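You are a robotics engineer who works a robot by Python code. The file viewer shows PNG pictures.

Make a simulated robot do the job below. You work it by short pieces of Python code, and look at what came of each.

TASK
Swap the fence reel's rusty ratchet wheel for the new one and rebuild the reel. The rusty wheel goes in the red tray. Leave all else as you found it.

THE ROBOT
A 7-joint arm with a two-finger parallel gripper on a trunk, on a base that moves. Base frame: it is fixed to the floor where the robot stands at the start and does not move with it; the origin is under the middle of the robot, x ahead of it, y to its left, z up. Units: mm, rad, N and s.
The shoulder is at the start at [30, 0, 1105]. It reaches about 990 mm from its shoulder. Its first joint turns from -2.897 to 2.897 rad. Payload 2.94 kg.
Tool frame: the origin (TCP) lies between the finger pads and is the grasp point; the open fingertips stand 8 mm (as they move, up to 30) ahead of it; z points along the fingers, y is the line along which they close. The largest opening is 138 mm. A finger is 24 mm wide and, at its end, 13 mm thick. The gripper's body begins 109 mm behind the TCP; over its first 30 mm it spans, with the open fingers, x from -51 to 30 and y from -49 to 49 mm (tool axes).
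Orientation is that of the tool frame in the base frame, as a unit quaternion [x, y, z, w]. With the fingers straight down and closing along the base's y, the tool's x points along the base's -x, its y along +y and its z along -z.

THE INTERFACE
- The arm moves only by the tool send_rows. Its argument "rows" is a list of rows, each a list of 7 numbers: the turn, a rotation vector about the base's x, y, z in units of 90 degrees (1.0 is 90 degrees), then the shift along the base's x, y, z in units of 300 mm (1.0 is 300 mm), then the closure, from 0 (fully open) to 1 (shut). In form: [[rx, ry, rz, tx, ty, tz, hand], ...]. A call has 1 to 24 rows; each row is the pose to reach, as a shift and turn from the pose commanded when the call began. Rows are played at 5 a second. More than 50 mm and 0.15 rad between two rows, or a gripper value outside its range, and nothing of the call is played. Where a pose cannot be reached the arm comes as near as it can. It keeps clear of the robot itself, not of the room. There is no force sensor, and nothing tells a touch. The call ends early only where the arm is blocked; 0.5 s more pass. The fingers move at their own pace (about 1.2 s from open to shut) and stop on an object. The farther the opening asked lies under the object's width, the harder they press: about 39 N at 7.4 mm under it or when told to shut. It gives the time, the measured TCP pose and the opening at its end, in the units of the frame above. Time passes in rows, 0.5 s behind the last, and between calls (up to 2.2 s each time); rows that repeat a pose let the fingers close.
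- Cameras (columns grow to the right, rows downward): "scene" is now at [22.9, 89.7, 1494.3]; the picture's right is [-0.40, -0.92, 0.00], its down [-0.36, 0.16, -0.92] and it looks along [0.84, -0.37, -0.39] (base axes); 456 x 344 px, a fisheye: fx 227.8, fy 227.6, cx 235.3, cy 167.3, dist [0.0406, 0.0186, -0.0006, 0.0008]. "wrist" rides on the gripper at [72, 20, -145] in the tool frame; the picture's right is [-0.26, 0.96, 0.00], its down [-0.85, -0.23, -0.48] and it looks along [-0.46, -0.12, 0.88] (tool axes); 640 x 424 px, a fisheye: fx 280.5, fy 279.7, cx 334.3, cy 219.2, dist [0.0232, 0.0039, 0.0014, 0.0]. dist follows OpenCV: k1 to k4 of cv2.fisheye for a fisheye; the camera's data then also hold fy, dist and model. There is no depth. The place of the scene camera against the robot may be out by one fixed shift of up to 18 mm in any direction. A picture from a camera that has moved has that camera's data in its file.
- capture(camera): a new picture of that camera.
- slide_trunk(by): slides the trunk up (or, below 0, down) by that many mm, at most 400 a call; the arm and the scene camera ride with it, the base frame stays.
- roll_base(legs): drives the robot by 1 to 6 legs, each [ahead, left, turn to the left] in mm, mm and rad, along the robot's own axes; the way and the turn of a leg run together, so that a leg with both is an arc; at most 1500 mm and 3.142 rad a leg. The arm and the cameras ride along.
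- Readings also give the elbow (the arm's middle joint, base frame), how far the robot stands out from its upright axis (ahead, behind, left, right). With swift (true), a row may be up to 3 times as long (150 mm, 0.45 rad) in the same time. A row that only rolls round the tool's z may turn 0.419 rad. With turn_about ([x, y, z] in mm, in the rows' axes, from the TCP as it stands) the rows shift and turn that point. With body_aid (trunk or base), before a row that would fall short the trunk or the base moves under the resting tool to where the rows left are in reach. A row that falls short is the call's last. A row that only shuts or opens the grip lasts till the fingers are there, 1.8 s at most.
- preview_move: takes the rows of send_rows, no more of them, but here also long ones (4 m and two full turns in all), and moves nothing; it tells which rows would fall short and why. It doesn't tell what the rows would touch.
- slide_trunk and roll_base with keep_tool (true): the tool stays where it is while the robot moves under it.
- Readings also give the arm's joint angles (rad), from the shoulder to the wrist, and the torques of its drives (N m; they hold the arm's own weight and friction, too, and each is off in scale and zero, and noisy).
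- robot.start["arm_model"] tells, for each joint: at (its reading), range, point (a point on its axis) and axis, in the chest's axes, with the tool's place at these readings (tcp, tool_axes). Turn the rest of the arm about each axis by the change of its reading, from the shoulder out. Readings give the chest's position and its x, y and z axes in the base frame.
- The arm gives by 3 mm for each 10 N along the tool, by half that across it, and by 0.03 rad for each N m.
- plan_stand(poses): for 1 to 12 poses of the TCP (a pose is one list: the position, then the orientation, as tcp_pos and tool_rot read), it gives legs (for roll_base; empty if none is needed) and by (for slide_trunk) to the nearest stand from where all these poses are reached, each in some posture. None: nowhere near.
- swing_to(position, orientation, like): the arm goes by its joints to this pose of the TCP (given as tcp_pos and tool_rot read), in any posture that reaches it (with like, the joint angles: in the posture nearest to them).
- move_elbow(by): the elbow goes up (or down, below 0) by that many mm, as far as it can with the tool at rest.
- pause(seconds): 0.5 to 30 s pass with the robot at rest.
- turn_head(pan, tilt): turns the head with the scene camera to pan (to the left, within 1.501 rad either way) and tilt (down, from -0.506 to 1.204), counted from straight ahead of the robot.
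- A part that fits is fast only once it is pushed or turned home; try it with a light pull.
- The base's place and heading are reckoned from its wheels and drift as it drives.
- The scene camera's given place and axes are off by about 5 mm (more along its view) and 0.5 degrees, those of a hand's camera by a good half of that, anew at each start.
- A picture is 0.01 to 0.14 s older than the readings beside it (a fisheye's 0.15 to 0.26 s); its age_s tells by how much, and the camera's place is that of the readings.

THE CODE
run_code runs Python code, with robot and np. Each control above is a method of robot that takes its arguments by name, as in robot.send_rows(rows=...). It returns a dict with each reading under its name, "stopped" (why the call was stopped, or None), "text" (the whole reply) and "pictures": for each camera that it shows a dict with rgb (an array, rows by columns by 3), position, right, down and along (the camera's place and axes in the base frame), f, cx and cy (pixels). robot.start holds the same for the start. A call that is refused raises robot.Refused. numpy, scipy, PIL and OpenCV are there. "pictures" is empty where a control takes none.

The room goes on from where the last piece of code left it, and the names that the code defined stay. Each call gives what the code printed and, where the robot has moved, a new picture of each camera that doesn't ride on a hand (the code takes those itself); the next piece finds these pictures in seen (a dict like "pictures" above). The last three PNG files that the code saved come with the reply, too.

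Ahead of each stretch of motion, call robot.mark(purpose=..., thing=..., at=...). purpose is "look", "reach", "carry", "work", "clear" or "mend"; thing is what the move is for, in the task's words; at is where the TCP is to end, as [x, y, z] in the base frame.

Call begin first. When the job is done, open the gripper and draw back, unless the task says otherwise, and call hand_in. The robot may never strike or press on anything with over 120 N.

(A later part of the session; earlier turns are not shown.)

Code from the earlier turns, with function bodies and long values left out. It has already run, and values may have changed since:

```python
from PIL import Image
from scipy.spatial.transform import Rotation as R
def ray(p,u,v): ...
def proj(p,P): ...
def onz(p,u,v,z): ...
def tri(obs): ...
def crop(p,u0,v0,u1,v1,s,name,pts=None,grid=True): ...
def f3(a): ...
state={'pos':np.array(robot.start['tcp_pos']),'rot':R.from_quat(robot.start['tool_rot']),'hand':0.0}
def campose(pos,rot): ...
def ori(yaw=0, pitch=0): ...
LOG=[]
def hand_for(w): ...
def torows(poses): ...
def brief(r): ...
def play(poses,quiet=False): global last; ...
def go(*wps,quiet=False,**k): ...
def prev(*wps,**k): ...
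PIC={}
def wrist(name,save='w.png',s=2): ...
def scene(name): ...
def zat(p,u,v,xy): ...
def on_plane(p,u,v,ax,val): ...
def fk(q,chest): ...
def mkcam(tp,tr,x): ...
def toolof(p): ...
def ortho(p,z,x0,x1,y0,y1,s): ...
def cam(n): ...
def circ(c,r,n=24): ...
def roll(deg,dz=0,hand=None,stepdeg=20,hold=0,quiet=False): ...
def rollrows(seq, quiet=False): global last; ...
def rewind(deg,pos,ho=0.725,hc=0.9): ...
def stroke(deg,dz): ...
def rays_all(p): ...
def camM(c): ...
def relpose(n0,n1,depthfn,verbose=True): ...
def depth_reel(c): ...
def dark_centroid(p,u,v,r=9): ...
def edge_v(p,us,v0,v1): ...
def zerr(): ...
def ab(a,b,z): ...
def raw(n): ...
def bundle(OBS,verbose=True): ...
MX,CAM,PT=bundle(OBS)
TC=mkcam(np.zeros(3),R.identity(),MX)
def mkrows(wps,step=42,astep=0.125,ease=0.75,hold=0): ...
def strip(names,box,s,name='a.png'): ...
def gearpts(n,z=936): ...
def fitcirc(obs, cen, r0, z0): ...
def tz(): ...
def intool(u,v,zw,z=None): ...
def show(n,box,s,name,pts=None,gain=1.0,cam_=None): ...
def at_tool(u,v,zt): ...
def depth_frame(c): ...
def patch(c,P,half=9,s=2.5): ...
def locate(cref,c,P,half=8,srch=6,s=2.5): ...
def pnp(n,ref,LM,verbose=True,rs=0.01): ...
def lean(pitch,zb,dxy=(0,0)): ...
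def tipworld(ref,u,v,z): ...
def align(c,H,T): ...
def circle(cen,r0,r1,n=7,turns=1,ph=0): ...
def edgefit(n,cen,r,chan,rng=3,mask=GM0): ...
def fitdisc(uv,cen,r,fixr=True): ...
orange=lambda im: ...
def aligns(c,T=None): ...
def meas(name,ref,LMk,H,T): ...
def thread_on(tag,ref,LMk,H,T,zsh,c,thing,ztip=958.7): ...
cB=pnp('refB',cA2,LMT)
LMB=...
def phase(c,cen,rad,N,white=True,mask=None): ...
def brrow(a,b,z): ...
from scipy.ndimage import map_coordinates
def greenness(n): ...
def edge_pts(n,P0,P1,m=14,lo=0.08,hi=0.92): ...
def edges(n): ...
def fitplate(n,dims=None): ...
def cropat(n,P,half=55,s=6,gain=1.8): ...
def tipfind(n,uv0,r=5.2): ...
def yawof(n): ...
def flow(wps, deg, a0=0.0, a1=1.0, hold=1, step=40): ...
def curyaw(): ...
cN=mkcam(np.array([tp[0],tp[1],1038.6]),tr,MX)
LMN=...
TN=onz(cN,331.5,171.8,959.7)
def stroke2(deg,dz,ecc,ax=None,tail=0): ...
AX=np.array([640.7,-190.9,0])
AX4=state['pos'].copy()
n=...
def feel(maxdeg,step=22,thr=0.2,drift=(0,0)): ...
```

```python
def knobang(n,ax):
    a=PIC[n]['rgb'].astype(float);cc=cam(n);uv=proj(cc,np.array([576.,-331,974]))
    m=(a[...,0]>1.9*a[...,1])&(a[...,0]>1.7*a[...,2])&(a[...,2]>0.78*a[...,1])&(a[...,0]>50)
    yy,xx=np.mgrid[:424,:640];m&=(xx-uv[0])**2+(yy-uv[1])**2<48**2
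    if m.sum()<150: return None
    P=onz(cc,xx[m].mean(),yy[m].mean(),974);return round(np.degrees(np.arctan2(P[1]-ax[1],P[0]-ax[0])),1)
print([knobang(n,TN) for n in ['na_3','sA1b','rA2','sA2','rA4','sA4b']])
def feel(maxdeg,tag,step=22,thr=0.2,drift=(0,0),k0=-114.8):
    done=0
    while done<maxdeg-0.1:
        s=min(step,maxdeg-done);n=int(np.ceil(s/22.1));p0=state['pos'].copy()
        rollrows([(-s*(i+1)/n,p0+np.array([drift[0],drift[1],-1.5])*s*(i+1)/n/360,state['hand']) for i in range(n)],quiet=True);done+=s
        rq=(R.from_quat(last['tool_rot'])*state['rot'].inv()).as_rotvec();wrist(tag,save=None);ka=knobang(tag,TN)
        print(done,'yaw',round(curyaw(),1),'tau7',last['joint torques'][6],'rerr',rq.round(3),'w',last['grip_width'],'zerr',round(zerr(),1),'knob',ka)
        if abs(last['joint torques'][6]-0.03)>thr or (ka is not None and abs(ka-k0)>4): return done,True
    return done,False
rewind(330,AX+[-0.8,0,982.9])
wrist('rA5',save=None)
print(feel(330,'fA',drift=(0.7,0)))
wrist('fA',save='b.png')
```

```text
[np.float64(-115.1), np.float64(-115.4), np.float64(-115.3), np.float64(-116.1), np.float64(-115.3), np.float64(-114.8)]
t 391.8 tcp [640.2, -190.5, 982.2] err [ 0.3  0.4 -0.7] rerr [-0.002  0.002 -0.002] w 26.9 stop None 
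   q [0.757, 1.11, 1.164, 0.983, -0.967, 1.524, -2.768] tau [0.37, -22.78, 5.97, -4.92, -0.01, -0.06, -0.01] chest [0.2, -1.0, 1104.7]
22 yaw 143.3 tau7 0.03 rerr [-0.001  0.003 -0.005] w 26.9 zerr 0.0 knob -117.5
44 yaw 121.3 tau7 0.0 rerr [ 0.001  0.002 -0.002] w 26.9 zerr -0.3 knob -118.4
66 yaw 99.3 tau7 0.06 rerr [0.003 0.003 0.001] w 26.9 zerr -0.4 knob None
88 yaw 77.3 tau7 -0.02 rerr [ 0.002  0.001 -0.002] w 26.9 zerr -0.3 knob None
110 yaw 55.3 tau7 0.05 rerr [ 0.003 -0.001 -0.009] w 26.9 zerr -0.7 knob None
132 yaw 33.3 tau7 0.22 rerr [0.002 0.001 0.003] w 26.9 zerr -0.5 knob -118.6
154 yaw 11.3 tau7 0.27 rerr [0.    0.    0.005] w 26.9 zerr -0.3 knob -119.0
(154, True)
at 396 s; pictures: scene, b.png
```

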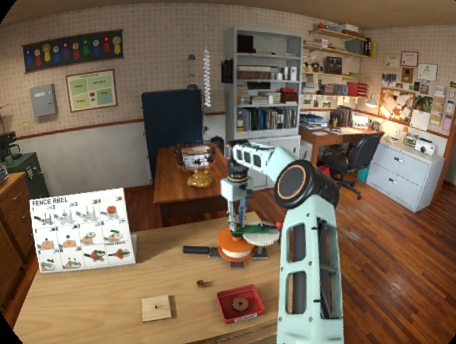

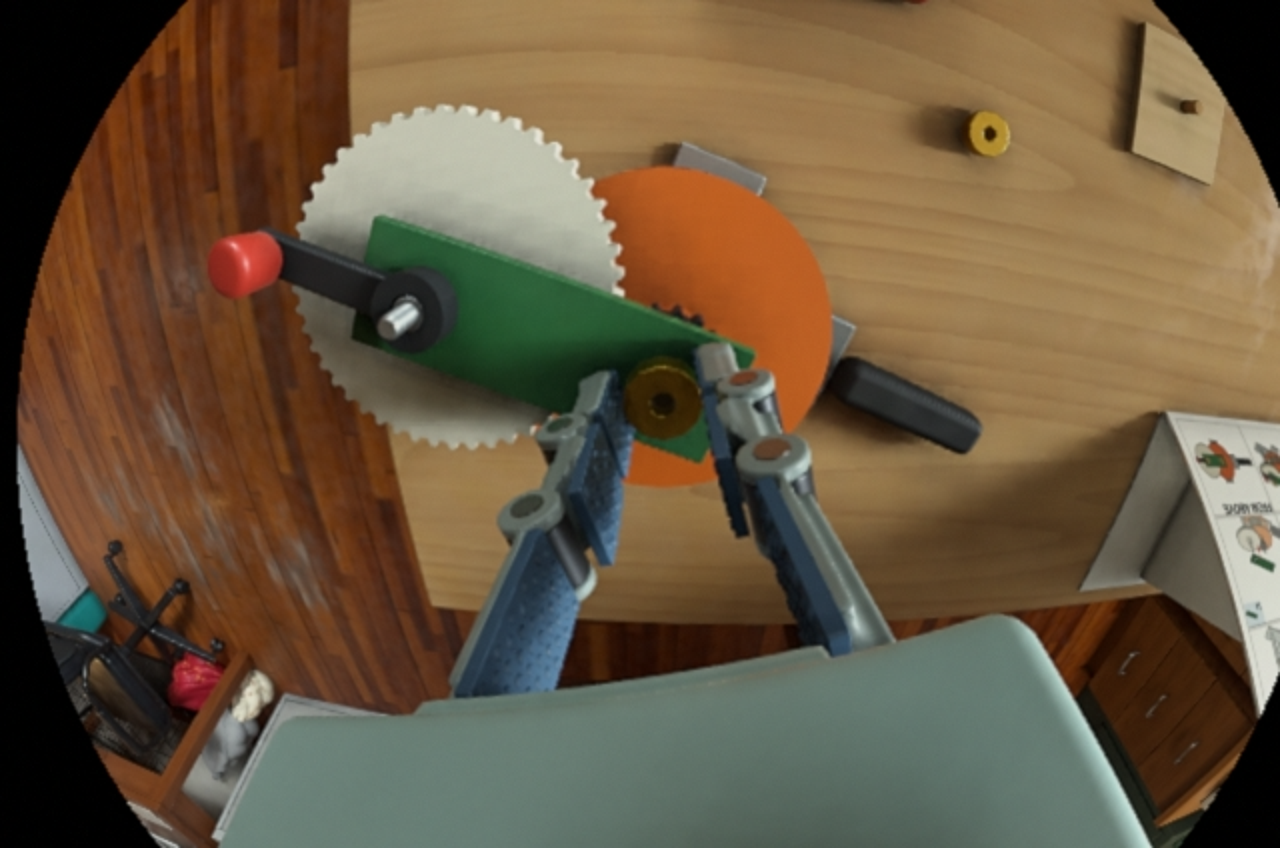

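```python
wrist('fA2',save=None);print(knobang('fA2',TN))
cc=cam('fA2');a=onz(cc,187.5,108,950.2);b=onz(cc,377,175,950.2);print(a,b,np.degrees(np.arctan2(*(a-b)[[1,0]])))
strip(['rA5','fA2'],(300,170,362,232),10,'a.png')
for l in LOG[:60]:
    if abs(l['joint torques'][6])>0.15: print(l['time_s'],l['joint torques'][6],l['tcp_pos'])
```

```text
-118.9
[ 568.47874268 -284.35904301  950.2       ] [ 628.37725709 -159.84849037  950.2       ] -115.6908947671855
at 396 s; pictures: a.png
```

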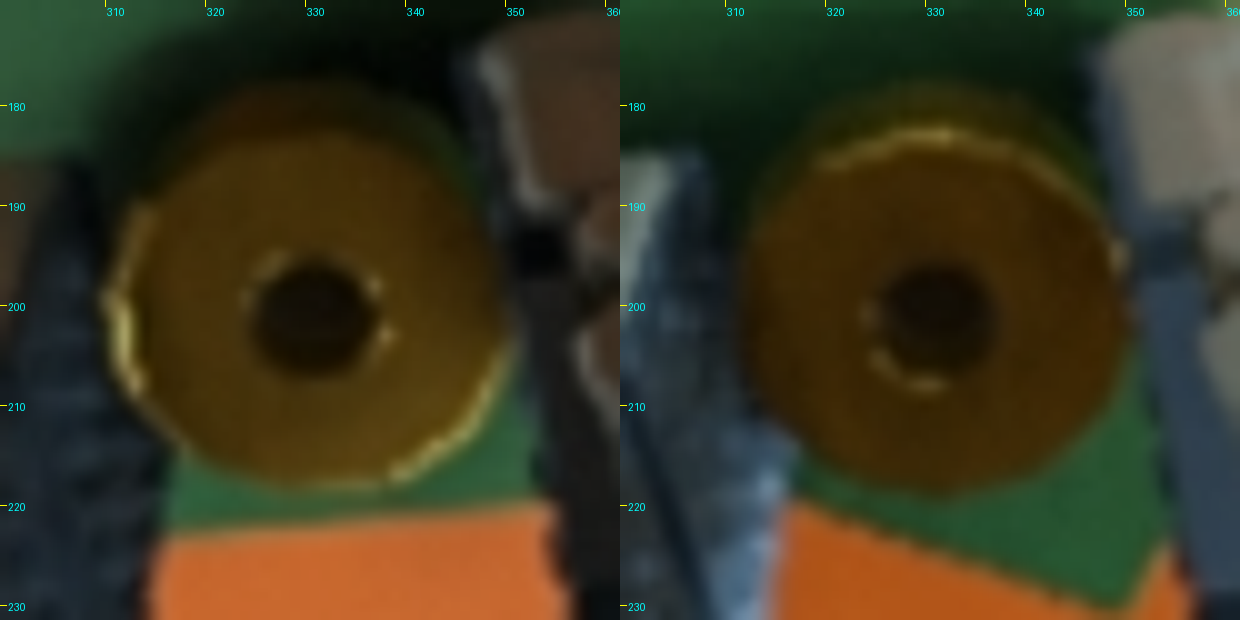

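```python
def nutphase(n,zt=19.0,c0=None,save=None):
    # outline of the top face in the tool frame; 12-fold phase of the corner positions
    a=PIC[n]['rgb'].astype(float);g=(a[...,0]-a[...,2])/(a.sum(2)+10)
    if c0 is None: c0=(330.7,201.3)
    C=at_tool(*c0,zt);s=8;xs=np.arange(-17,17,1/s)
    X,Y=np.meshgrid(xs,xs);P=np.c_[C[0]-Y.ravel(),C[1]+X.ravel(),np.full(X.size,zt)];uv=proj(TC,P)
    im=np.stack([map_coordinates(a[...,k],[uv[:,1],uv[:,0]],order=3) for k in range(3)],-1).reshape(len(xs),len(xs),3)
    return np.clip(im*2.2,0,255).astype(np.uint8)
ims=[nutphase(n) for n in ['rA2','rA3','rA4','rA5','fA2']]
Image.fromarray(np.hstack(ims)).resize((272*5*1+0,272),Image.BICUBIC).save('a.png')
Image.fromarray(np.hstack(ims[3:])).resize((272*2*3,272*3),Image.BICUBIC).save('b.png')
```

```text
at 396 s; pictures: a.png, b.png
```

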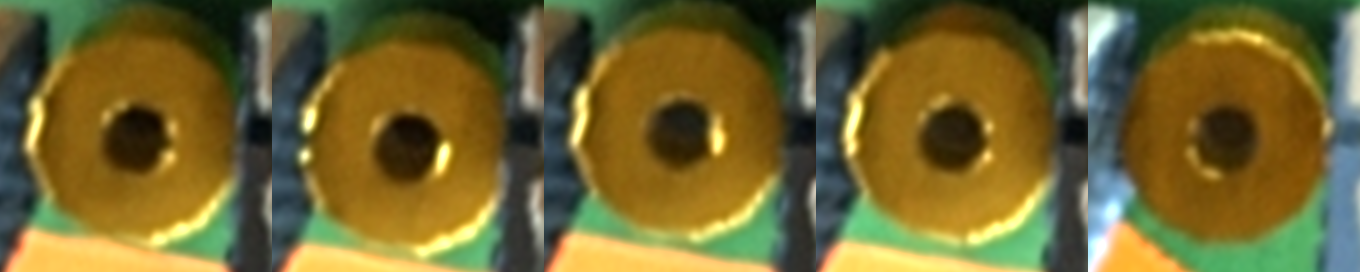

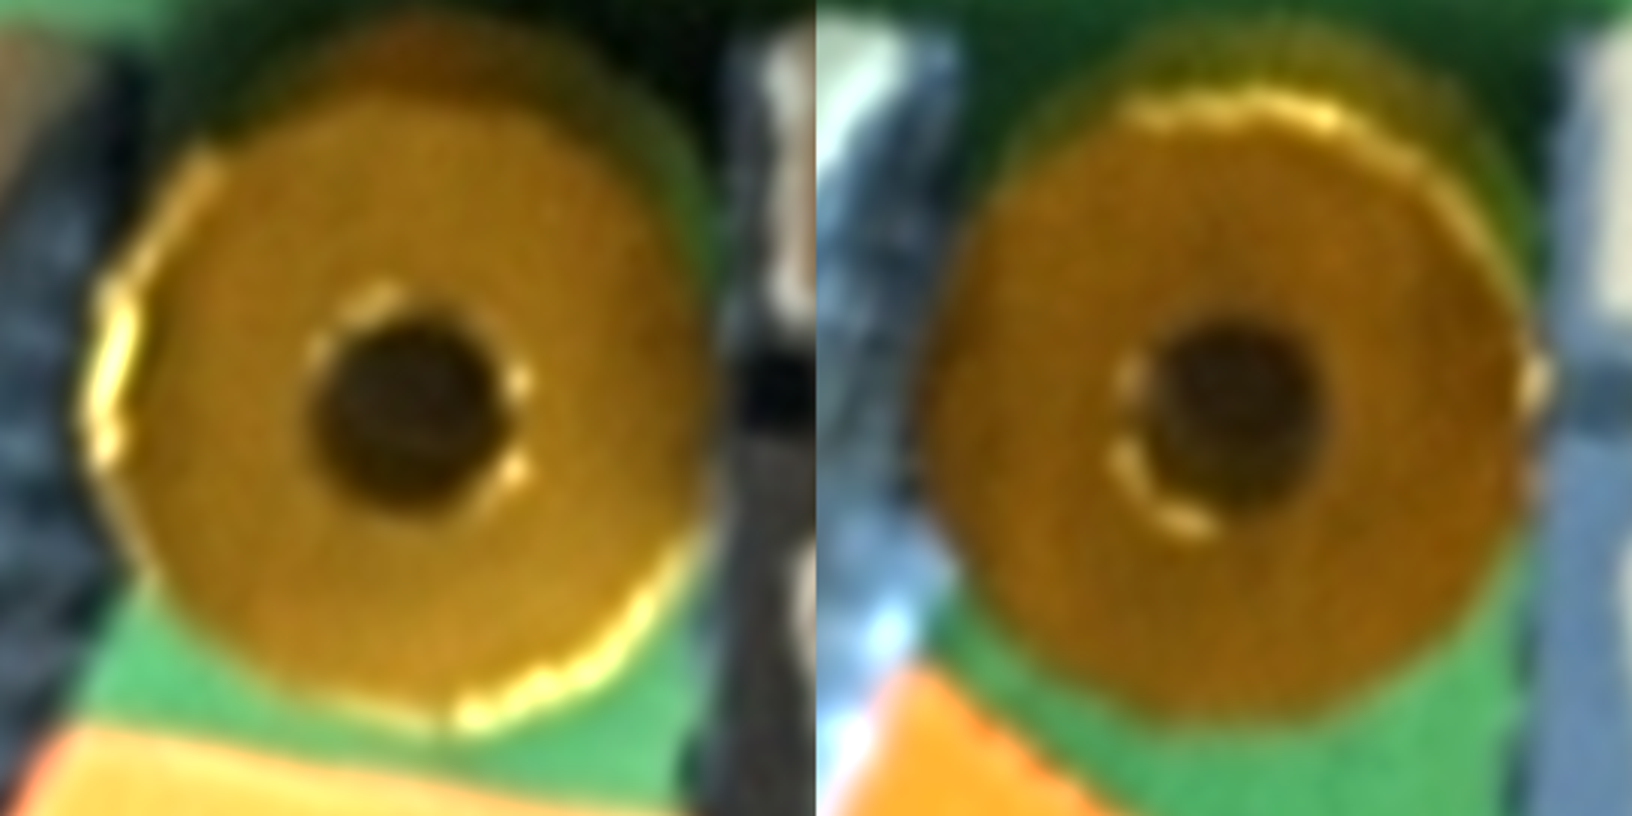

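```python
print(feel(15,'fA3'))
wrist('fA3',save=None);print(knobang('fA3',TN),last['joint torques'])
Image.fromarray(np.hstack([nutphase(n) for n in ['fA2','fA3']])).resize((272*2*3,272*3),Image.BICUBIC).save('b.png')
```

```text
15 yaw -3.7 tau7 -0.07 rerr [ 0.004 -0.    -0.003] w 25.4 zerr -0.9 knob -118.4
(15, False)
-118.4 [-0.09, -23.12, 3.28, -7.12, -0.04, 0.07, -0.07]
at 397 s; pictures: scene, b.png
```

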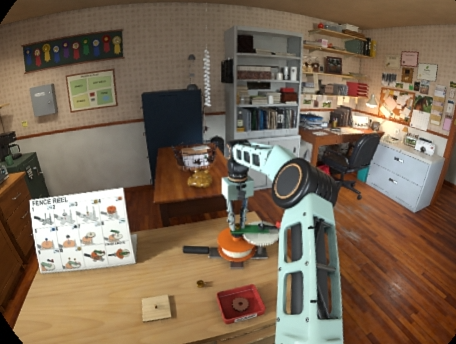

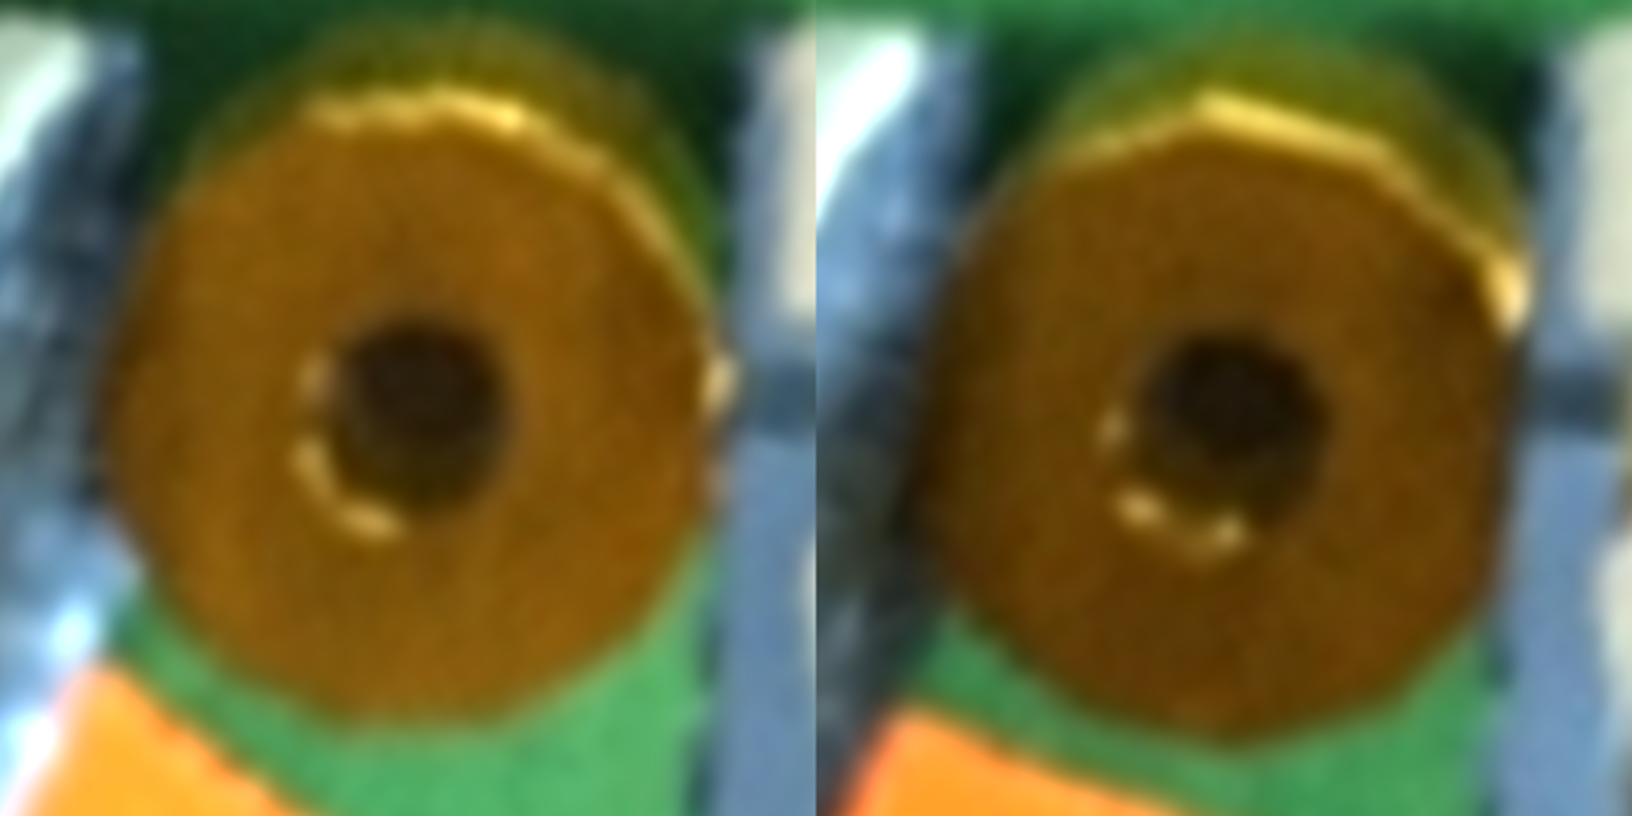

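```python
t0=last['joint torques'][1];z0=tz();p=state['pos'].copy();q=state['rot']
robot.mark(purpose='work',thing='thumb nut',at=(p+[0,0,3]).tolist())
play([(p+[0,0,1.5],q,0.9),(p+[0,0,3],q,0.9)]);print('load',last['joint torques'][1]-t0,'rise',tz()-z0,zerr())
wrist('pullA',save=None);strip(['fA3','pullA'],(180,90,440,260),3,'a.png')
```

```text
t 397.5 tcp [640.7, -191.8, 981.4] err [ 0.5 -0.9 -3.8] rerr [ 0.004 -0.    -0.003] w 25.4 stop None 
   q [0.625, 0.948, 0.71, 0.993, -0.567, 1.375, 0.035] tau [0.58, -26.66, 4.62, -8.83, -0.11, -0.06, -0.16] chest [-0.4, -0.3, 1105.2]
load -3.539999999999999 rise 0.08127000926390338 -3.8471542981111497
at 398 s; pictures: scene, a.png
```

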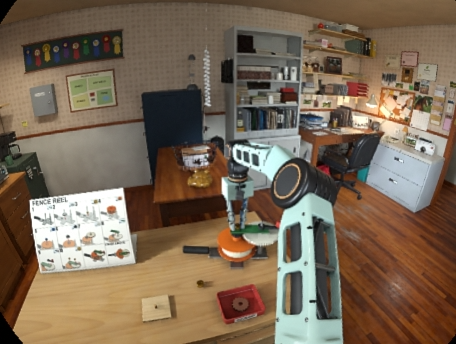

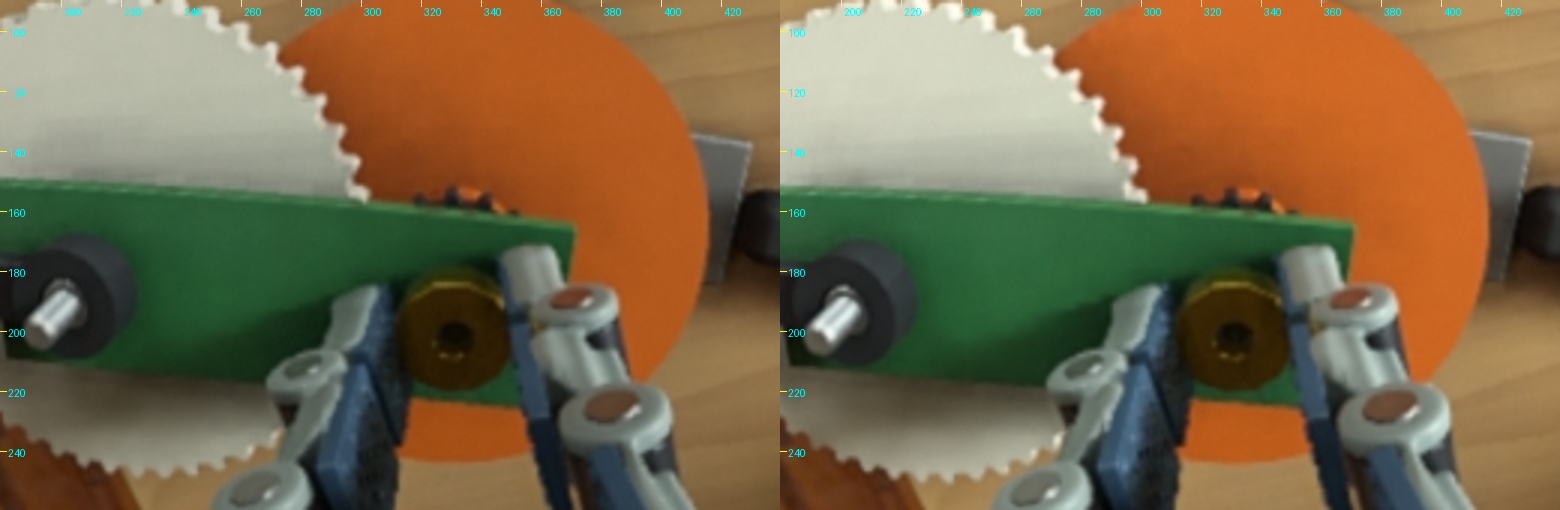

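```python
robot.mark(purpose='clear',thing='thumb nut',at=(p+[0,0,40]).tolist())
play([(p+[0,0,0],q,0.9),(p+[0,0,0],q,0.72)],quiet=True)
wrist('nA_rel',save=None)
pN=np.array([541.0,-7.4,0]);QN=ori(65.4,0)
robot.mark(purpose='reach',thing='thumb nut',at=(pN+[0,0,852]).tolist())
go((p+[0,0,26],ori(0),0.72),([622,-150,1018],ori(12),0.72),([556,-35,965],ori(48),0.72),(pN+[1,-2,910],ori(62),0.72),(pN+[0,0,872],QN,0.72),astep=0.138,hold=1)
wrist('rNB0',save='b.png');show('rNB0',(290,150,380,230),8,'a.png',gain=1.3)
Image.fromarray(np.hstack([nutphase(n) for n in ['fA3','pullA','nA_rel']])).resize((272*3*2,272*2),Image.BICUBIC).save('c.png')
```

```text
t 400.9 tcp [540.7, -7.2, 870.5] err [-0.3  0.2 -1.5] rerr [-0.004 -0.     0.002] w 38.3 stop None 
   q [0.658, 0.876, 0.927, 1.73, -0.836, 0.984, -0.543] tau [0.52, -18.16, 5.62, -5.02, -0.02, -0.05, 0.04] chest [-1.0, 0.4, 1104.8]
at 401 s; pictures: scene, b.png, a.png, c.png
```

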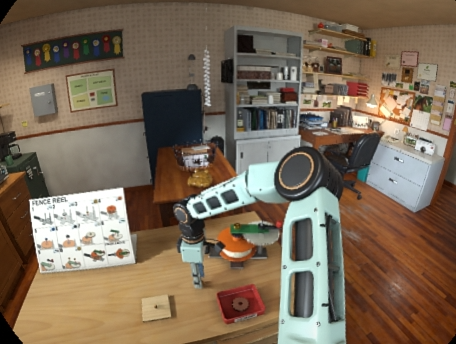

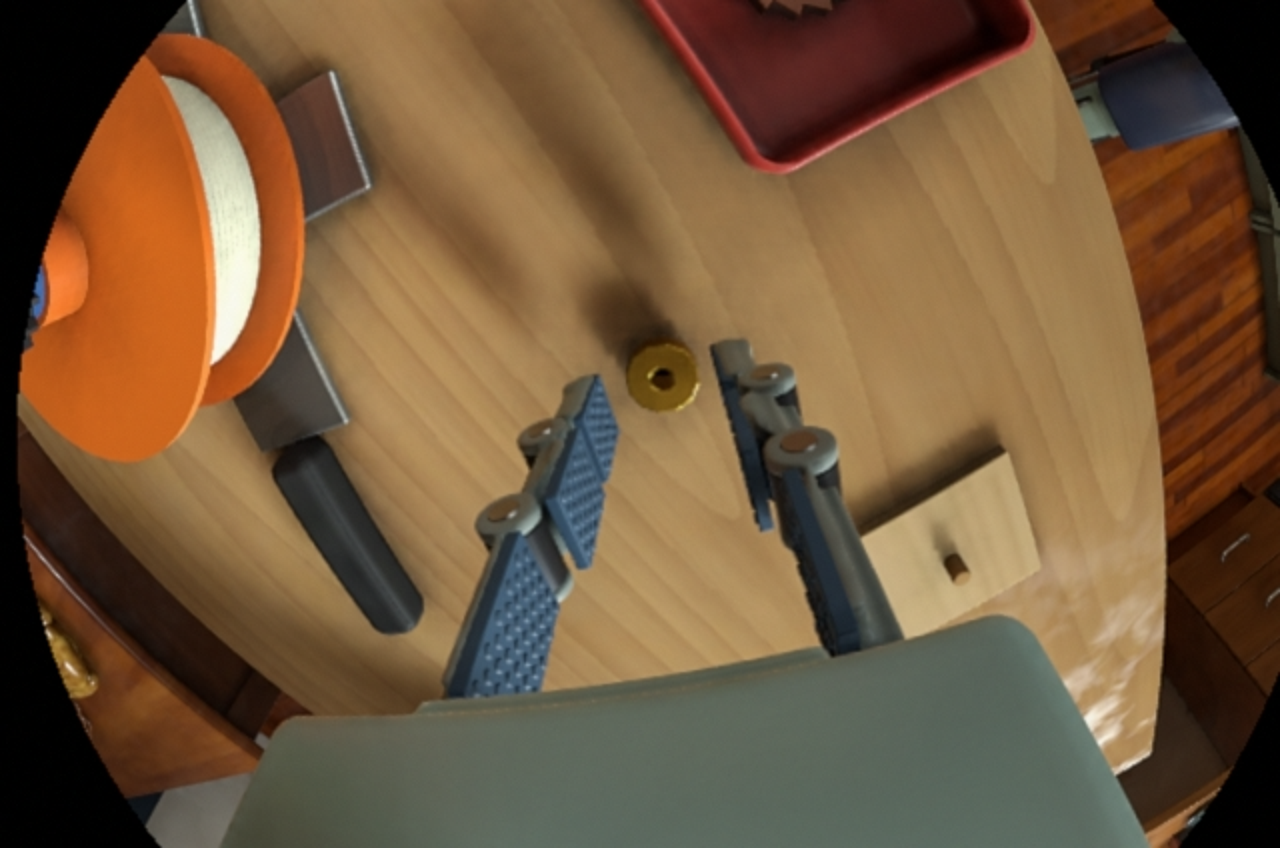

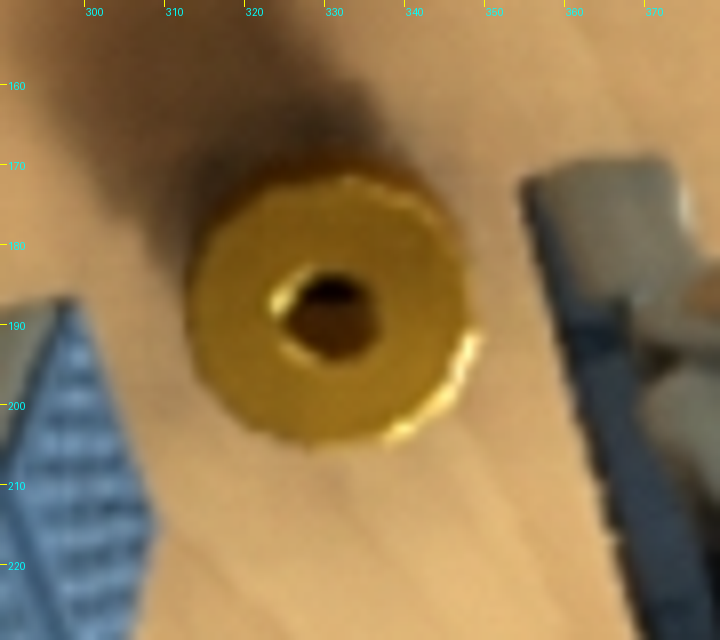

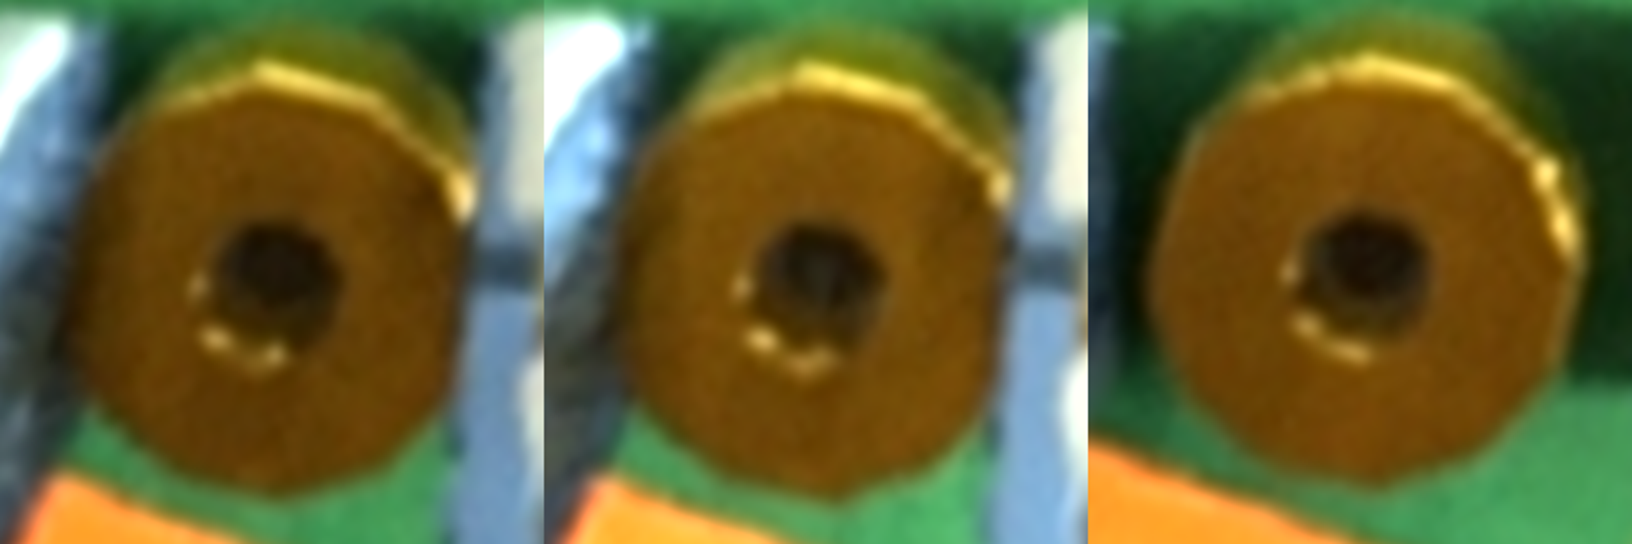

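```python
a=intool(331,188.5,832.2,z=872.0);print(a,tz())
pN2=pN+QN.apply([a[0]-0.2,a[1],0])*0.7;pN2[2]=0;print(pN2)
go((pN2+[0,0,852],QN,0.72),step=12,hold=1,quiet=True)
h=0.9
play([(pN2+[0,0,852],QN,h)]);wrist('rNB',save=None);print(tz())
QBn=ori(140.4,0);pBn=np.array([603.2,-272.6,0])
robot.mark(purpose='carry',thing='thumb nut',at=(pBn+[0,0,1002]).tolist())
go((pN2+[0,0,905],ori(70),h),([555,-60,1005],ori(92),h),([594,-225,1066],ori(130),h),(pBn+[0,0,1056],QBn,h),astep=0.138,hold=1)
wrist('nb_up',save='b.png');show('nb_up',(290,140,380,230),8,'a.png',gain=1.3,pts=np.vstack([proj(TC,circ([0,0,tz()-978],4,12)),proj(TC,circ([0,0,19.4],13.2,24))]));print(tz(),last["joints allow a turn about the tool's z of"])
```

```text
[ 0.26718199  0.14794421 39.8       ] 871.1503601938755
[540.88626205  -7.39964857   0.        ]
t 402.4 tcp [541.2, -7.3, 851.5] err [ 0.3  0.1 -0.5] rerr [-0.004 -0.    -0.003] w 27.0 stop None 
   q [0.639, 0.906, 0.894, 1.731, -0.86, 0.948, -0.527] tau [0.22, -18.47, 5.45, -5.17, -0.07, 0.04, 0.0] chest [-0.9, 0.4, 1104.8]
851.4704631170264
t 405.4 tcp [601.6, -272.6, 1056.1] err [-1.6 -0.   0.1] rerr [-0.001 -0.002 -0.   ] w 27.0 stop None 
   q [0.878, 1.042, 1.216, 0.887, -0.951, 1.655, -2.512] tau [0.54, -23.01, 5.29, -4.69, -0.11, -0.07, 0.04] chest [-0.1, 0.0, 1105.1]
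1055.3044349590302 [5.76, -0.524]
at 405 s; pictures: scene, b.png, a.png
```

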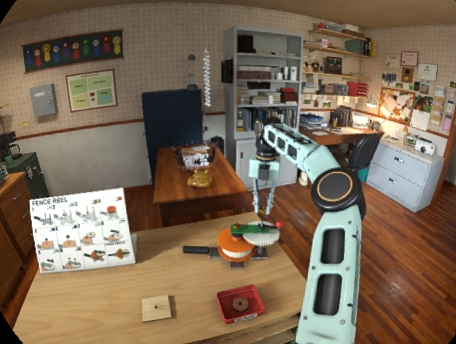

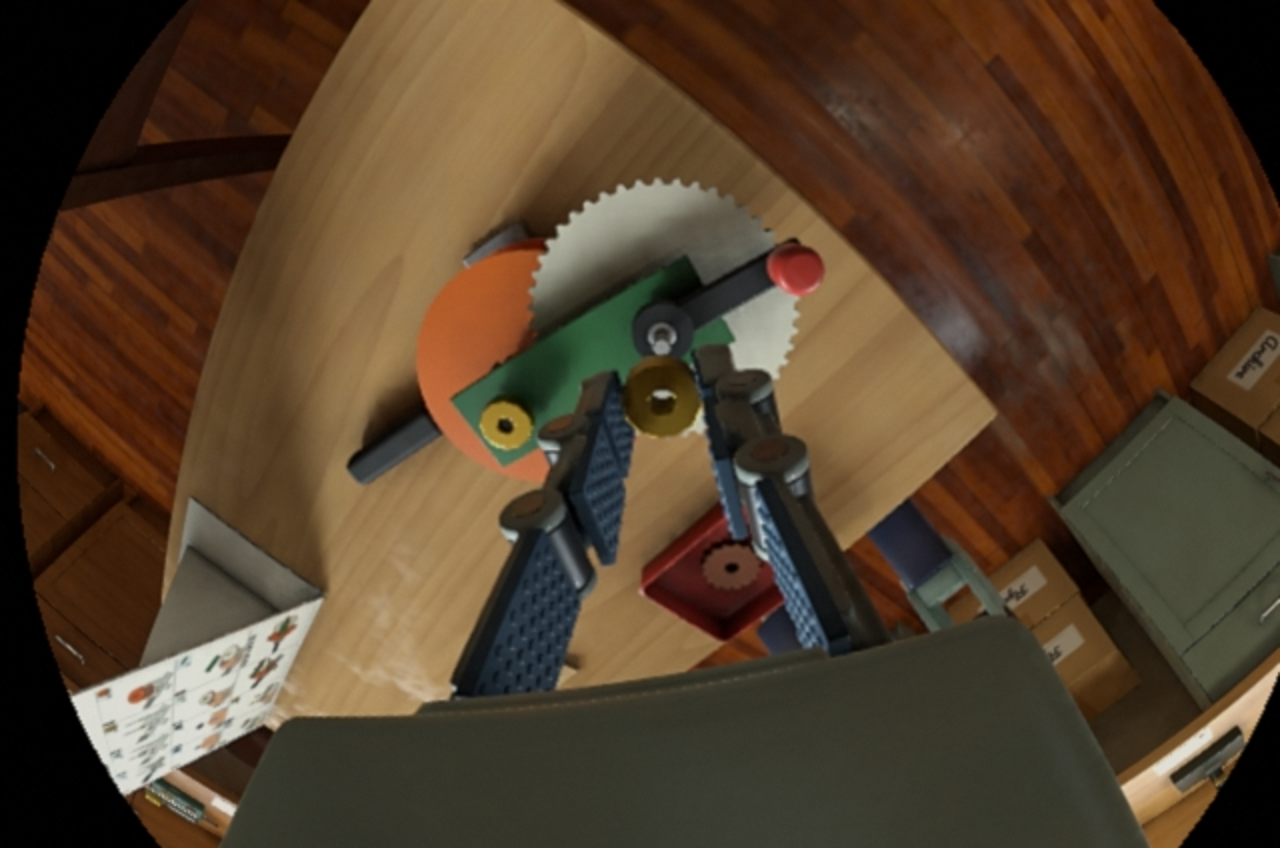

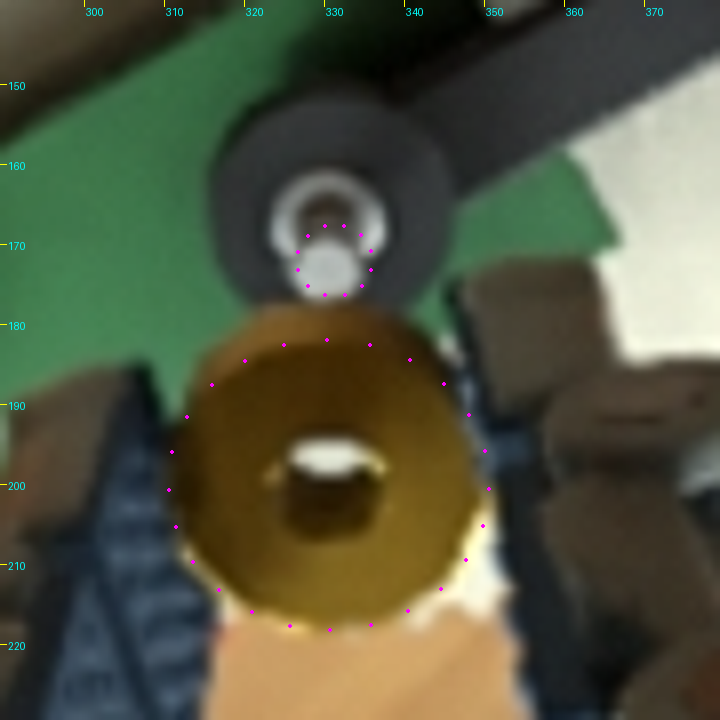

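```python
tp,tr=toolof(PIC['nb_up']);t3=np.array([tp[0],tp[1],1056.2]);cM=mkcam(t3,tr,MX);cM['rgb']=PIC['nb_up']['rgb'];cM['tp']=t3;cM['tr']=tr
LMM=[onz(cM,u,v,z) for u,v,z in [(226,200.5,950.2),(343,128,950.2),(252.5,213,962.3),(398.5,135,982),(332,91,935),(300,100,935),(365,102,935),(275,122,935),(398,165,935),(258,112,828),(233,130,828),(498,208,820),(161,298,820),(366,284,826),(320,294,855),(176,233,835),(95,249,820)]]
TM=onz(cM,330.3,173,978);print(TM,LMM[2],np.linalg.norm((TM-LMM[2])[:2]),onz(cM,330.5,167.5,964))
Ht=at_tool(330.6,200.6,19.6);H=np.array([Ht[0],Ht[1],31.7])
e,zb=align(cM,H,TM)
pBn=pBn+e*0.7
go((pBn+[0,0,1013],QBn,h),step=16,hold=1)
t0=last['joint torques'][1]
wrist('nb_1',save=None);c=pnp('nb_1',cM,LMM);e,zb=align(c,H,TM);print(tz())
strip(['nutB_up','nb_1'],(280,140,400,240),6,'a.png')
```

```text
[ 601.96599422 -271.55103007  978.        ] [ 639.45892614 -189.06133981  962.3       ] 90.61053440099279 [ 602.23161703 -271.9496058   964.        ]
  offset world [0.29 1.16] tool [-0.51 -1.08] part bottom z 1024.5
t 406.4 tcp [605.2, -271.9, 1012.8] err [ 1.8 -0.1 -0.2] rerr [-0.001 -0.002 -0.   ] w 27.0 stop None 
   q [0.904, 1.073, 1.19, 0.972, -0.956, 1.567, -2.478] tau [-0.02, -21.89, 5.39, -5.32, -0.17, -0.06, -0.01] chest [-0.1, 0.0, 1105.1]
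nb_1 n 13 TCP [ 603.6 -271.6 1016.8] vs read [-1.6  0.3  4. ] tilt [-0.0045  0.0088] med 0.15
  offset world [-1.74  0.24] tool [-1.49  0.93] part bottom z 985.1
1013.1149026783276
at 406 s; pictures: scene, a.png
```

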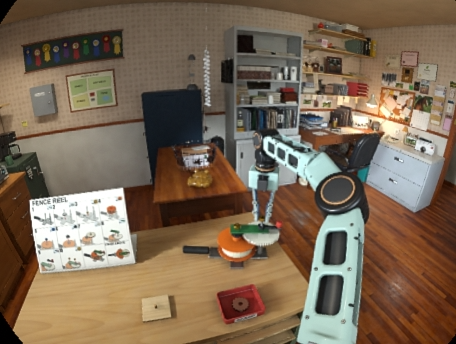

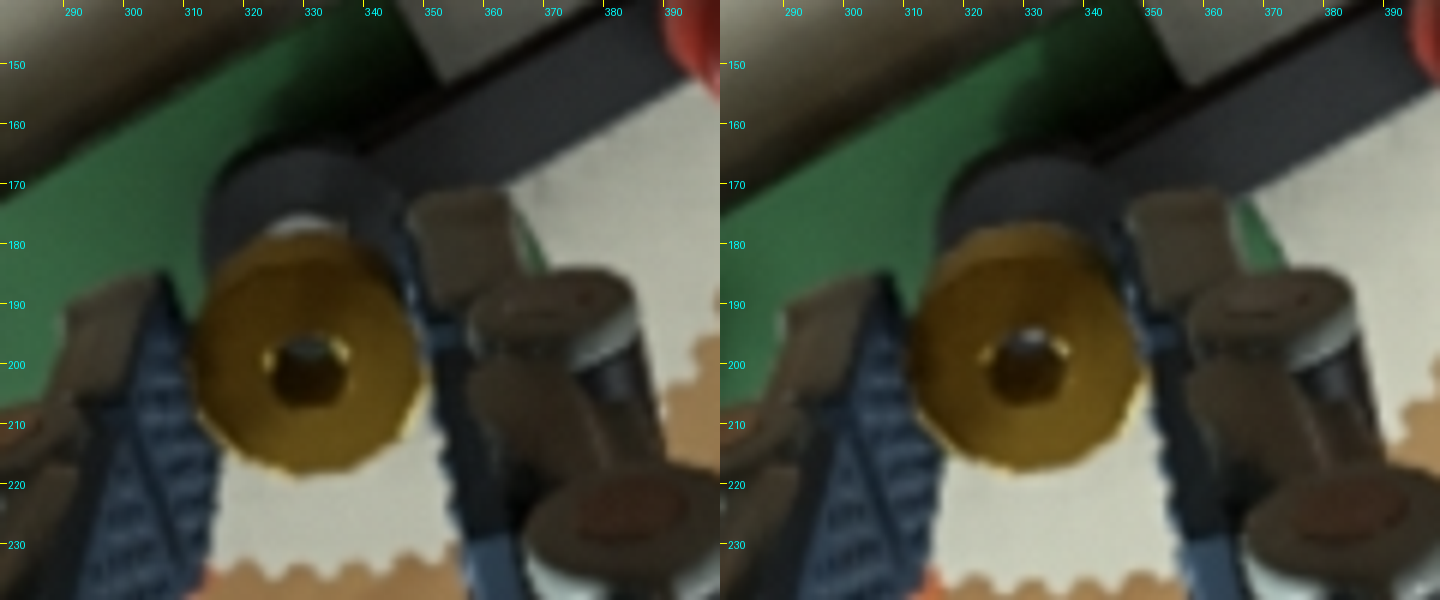

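```python
wrist('nb_1b',save=None);c=pnp('nb_1b',cM,LMM);e,zb=align(c,H,TM)
c2=pnp('nb_1b',cM,LMM[:9],rs=0.003);align(c2,H,TM)
def ov(n,z,x=0,y=0):
    pts=np.vstack([proj(TC,circ([x,y,z-963.5],14,36)),proj(TC,circ([x,y,z-951.5],14,36)),proj(TC,circ([x,y,z-963.5],6,18))])
    show(n,(305,145,360,200),12,'t.png',gain=2.2,pts=pts);return np.array(Image.open('t.png'))
Image.fromarray(np.hstack([ov('nb_up',1055.3,-0.5,-0.9),ov('nb_1b',1013.1)])).save('a.png')
Image.fromarray(np.hstack([ov('uB5',1005.2),ov('uB4',1000.8)])).save('b.png')
```

```text
nb_1b n 13 TCP [ 603.6 -271.6 1016.8] vs read [-1.6  0.3  4. ] tilt [-0.0044  0.0088] med 0.14
  offset world [-1.74  0.25] tool [-1.5   0.92] part bottom z 985.1
nb_1b n 7 TCP [ 603.6 -271.9 1016.7] vs read [-1.6 -0.   3.9] tilt [-0.0048  0.0046] med 0.15
  offset world [-1.74  0.47] tool [-1.64  0.75] part bottom z 985.0
at 406 s; pictures: a.png, t.png, b.png
```

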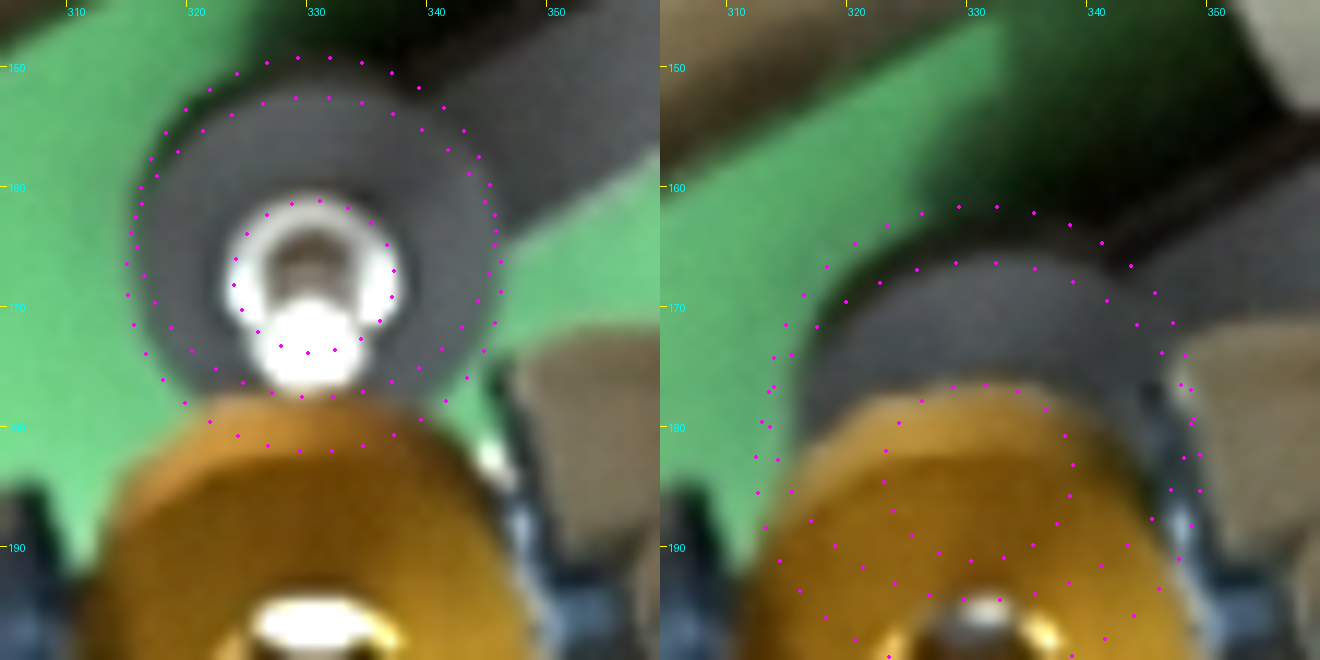

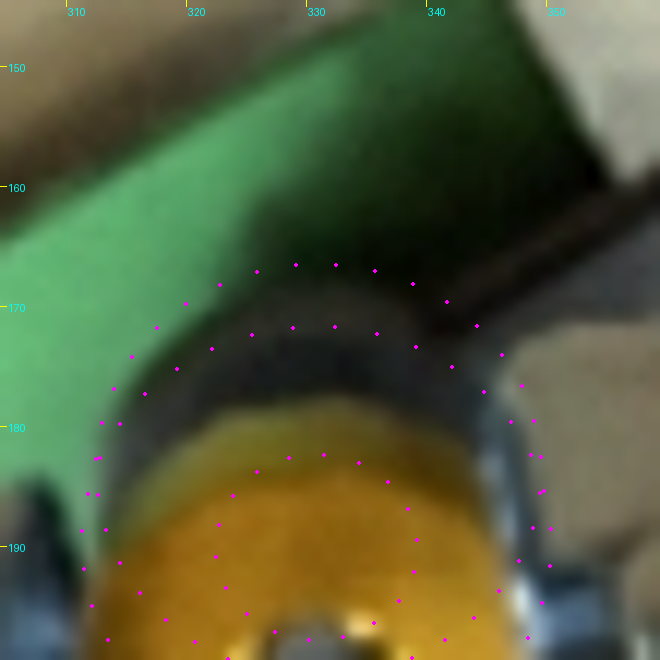

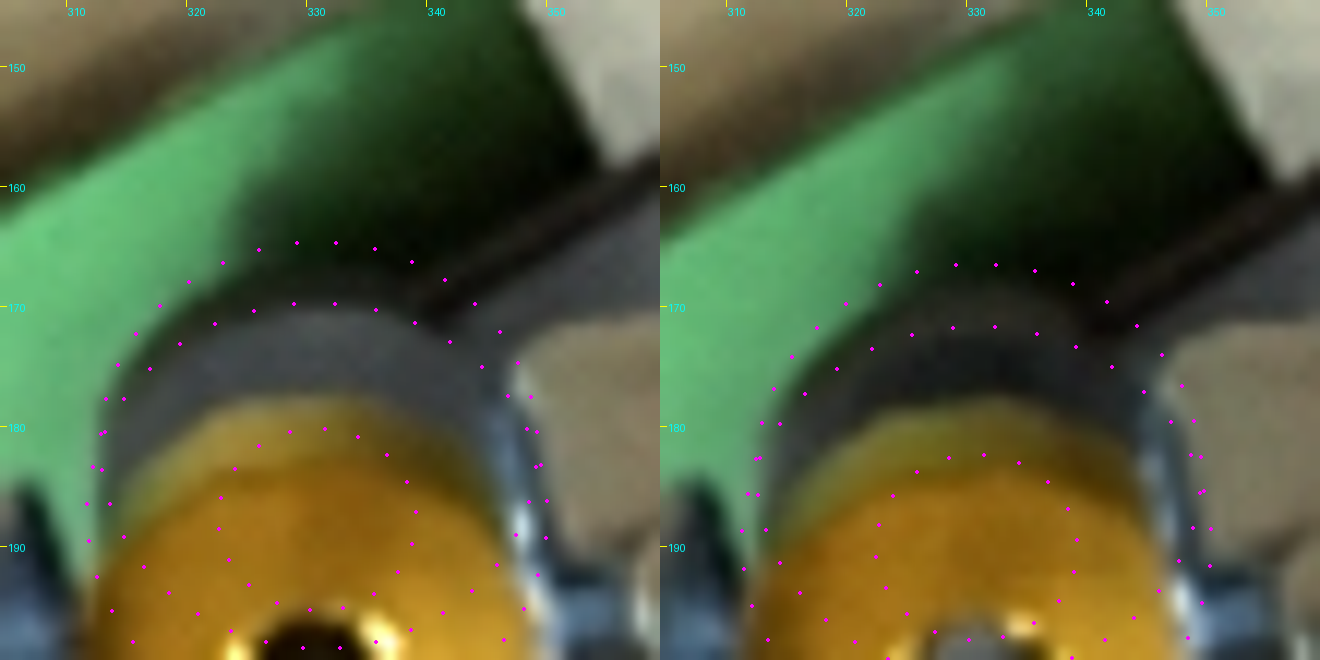

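```python
pBn=pBn+QBn.apply([-0.8,1.05,0])*0.8;pBn[2]=0;print(pBn)
play([(pBn+[0,0,z],QBn,h) for z in (1011,1009,1009)],quiet=True)
wrist('nb_2',save=None);c=pnp('nb_2',cM,LMM);e,zb=align(c,H,TM);print(tz(),last['tcp_pos'],last['joint torques'][1]-t0)
Image.fromarray(np.hstack([ov('nb_2',tz()),ov('uB5',1005.2)])).save('a.png')
c_=pnp('uB4',cM,LMM[:2]+LMM[4:11]);align(c_,at_tool(330.6,201.3,19.4)+[0,0,12],TM)
```

```text
[ 602.37702697 -272.02741068    0.        ]
nb_2 n 13 TCP [ 601.6 -272.2 1011.8] vs read [-1.2  0.2  3.5] tilt [-0.0053  0.0087] med 0.12
  offset world [0.23 0.9 ] tool [-0.4  -0.84] part bottom z 980.1
1008.7366519101543 [602.8, -272.4, 1008.3] -1.0999999999999979
uB4 n 9 TCP [ 602.4 -273.3 1003. ] vs read [-1.7 -0.   2.2] tilt [-0.0035 -0.0016] med 0.12
  offset world [-0.32  1.33] tool [-1.12 -0.79] part bottom z 971.6
at 407 s; pictures: scene, t.png, a.png
```

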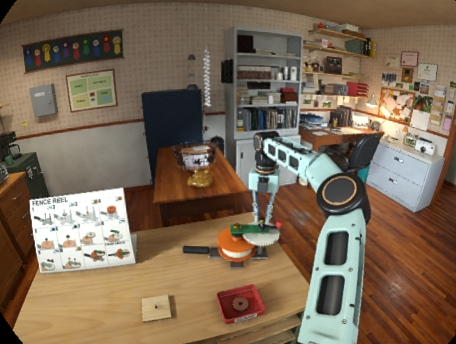

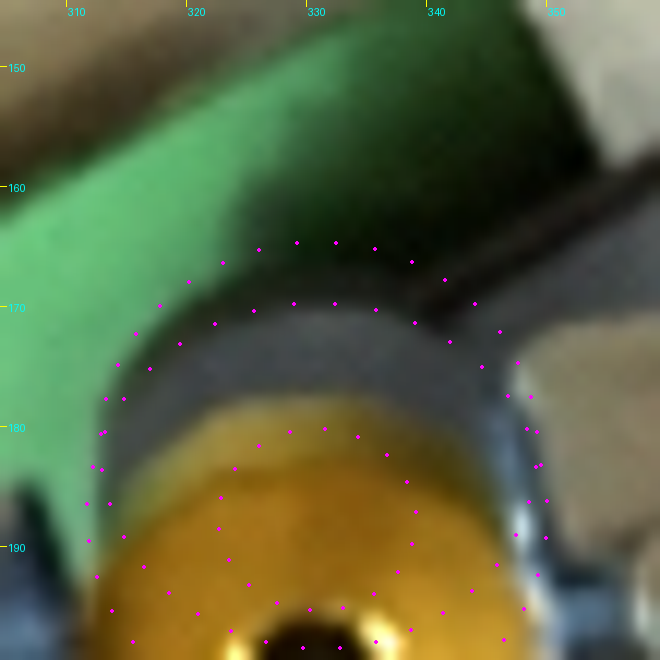

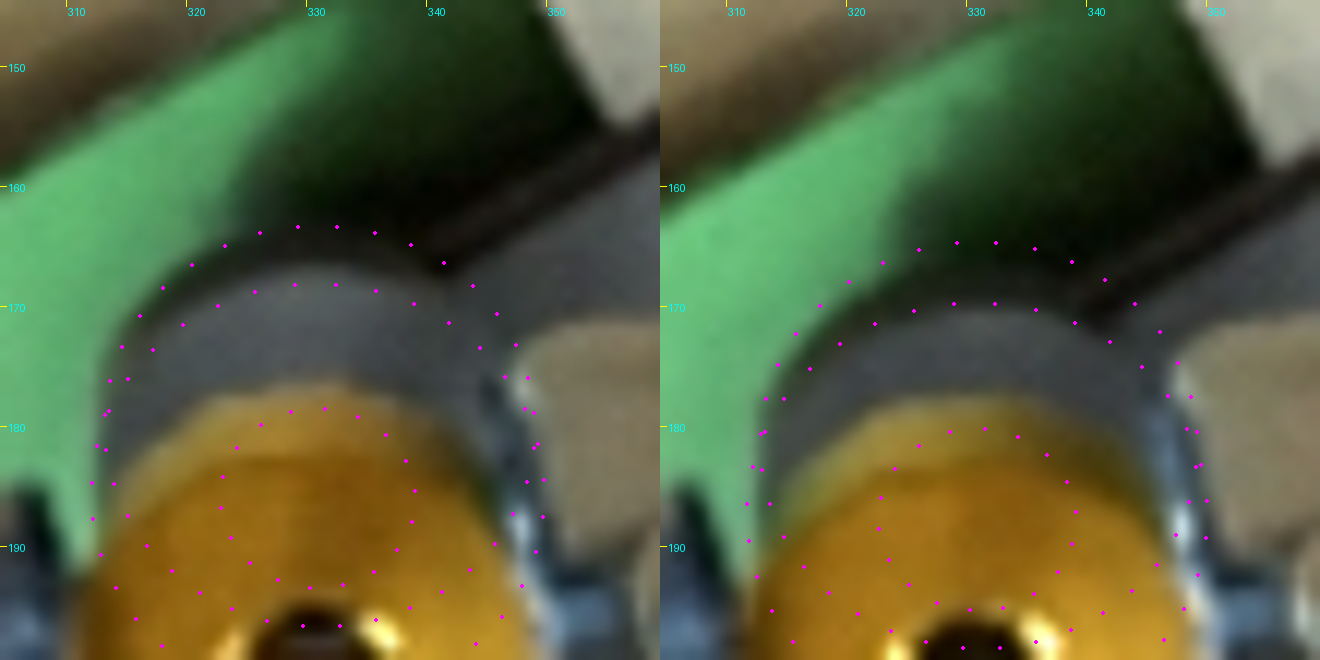

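```python
pBn=pBn+QBn.apply([0.25,-0.4,0]);pBn[2]=0
t0=-22.5
play([(pBn+[0,0,z],QBn,h) for z in (1007.3,1005.5,1003.5,1002,1002)],quiet=True)
wrist('nb_3',save=None);c=pnp('nb_3',cM,LMM);e,zb=align(c,H,TM);print(tz(),zerr(),last['tcp_pos'],last['joint torques'])
strip(['uB3','uB4','nb_3'],(300,160,362,230),8,'a.png')
```

```text
nb_3 n 13 TCP [ 601.8 -272.1 1003.7] vs read [-0.3 -1.   2.5] tilt [-0.0061  0.0091] med 0.09
  offset world [0.04 0.81] tool [-0.48 -0.65] part bottom z 972.0
1001.4140644333893 -0.5859355666107149 [602.1, -271.1, 1001.2] [-0.14, -22.19, 5.61, -5.25, -0.16, 0.1, -0.01]
at 408 s; pictures: scene, a.png
```

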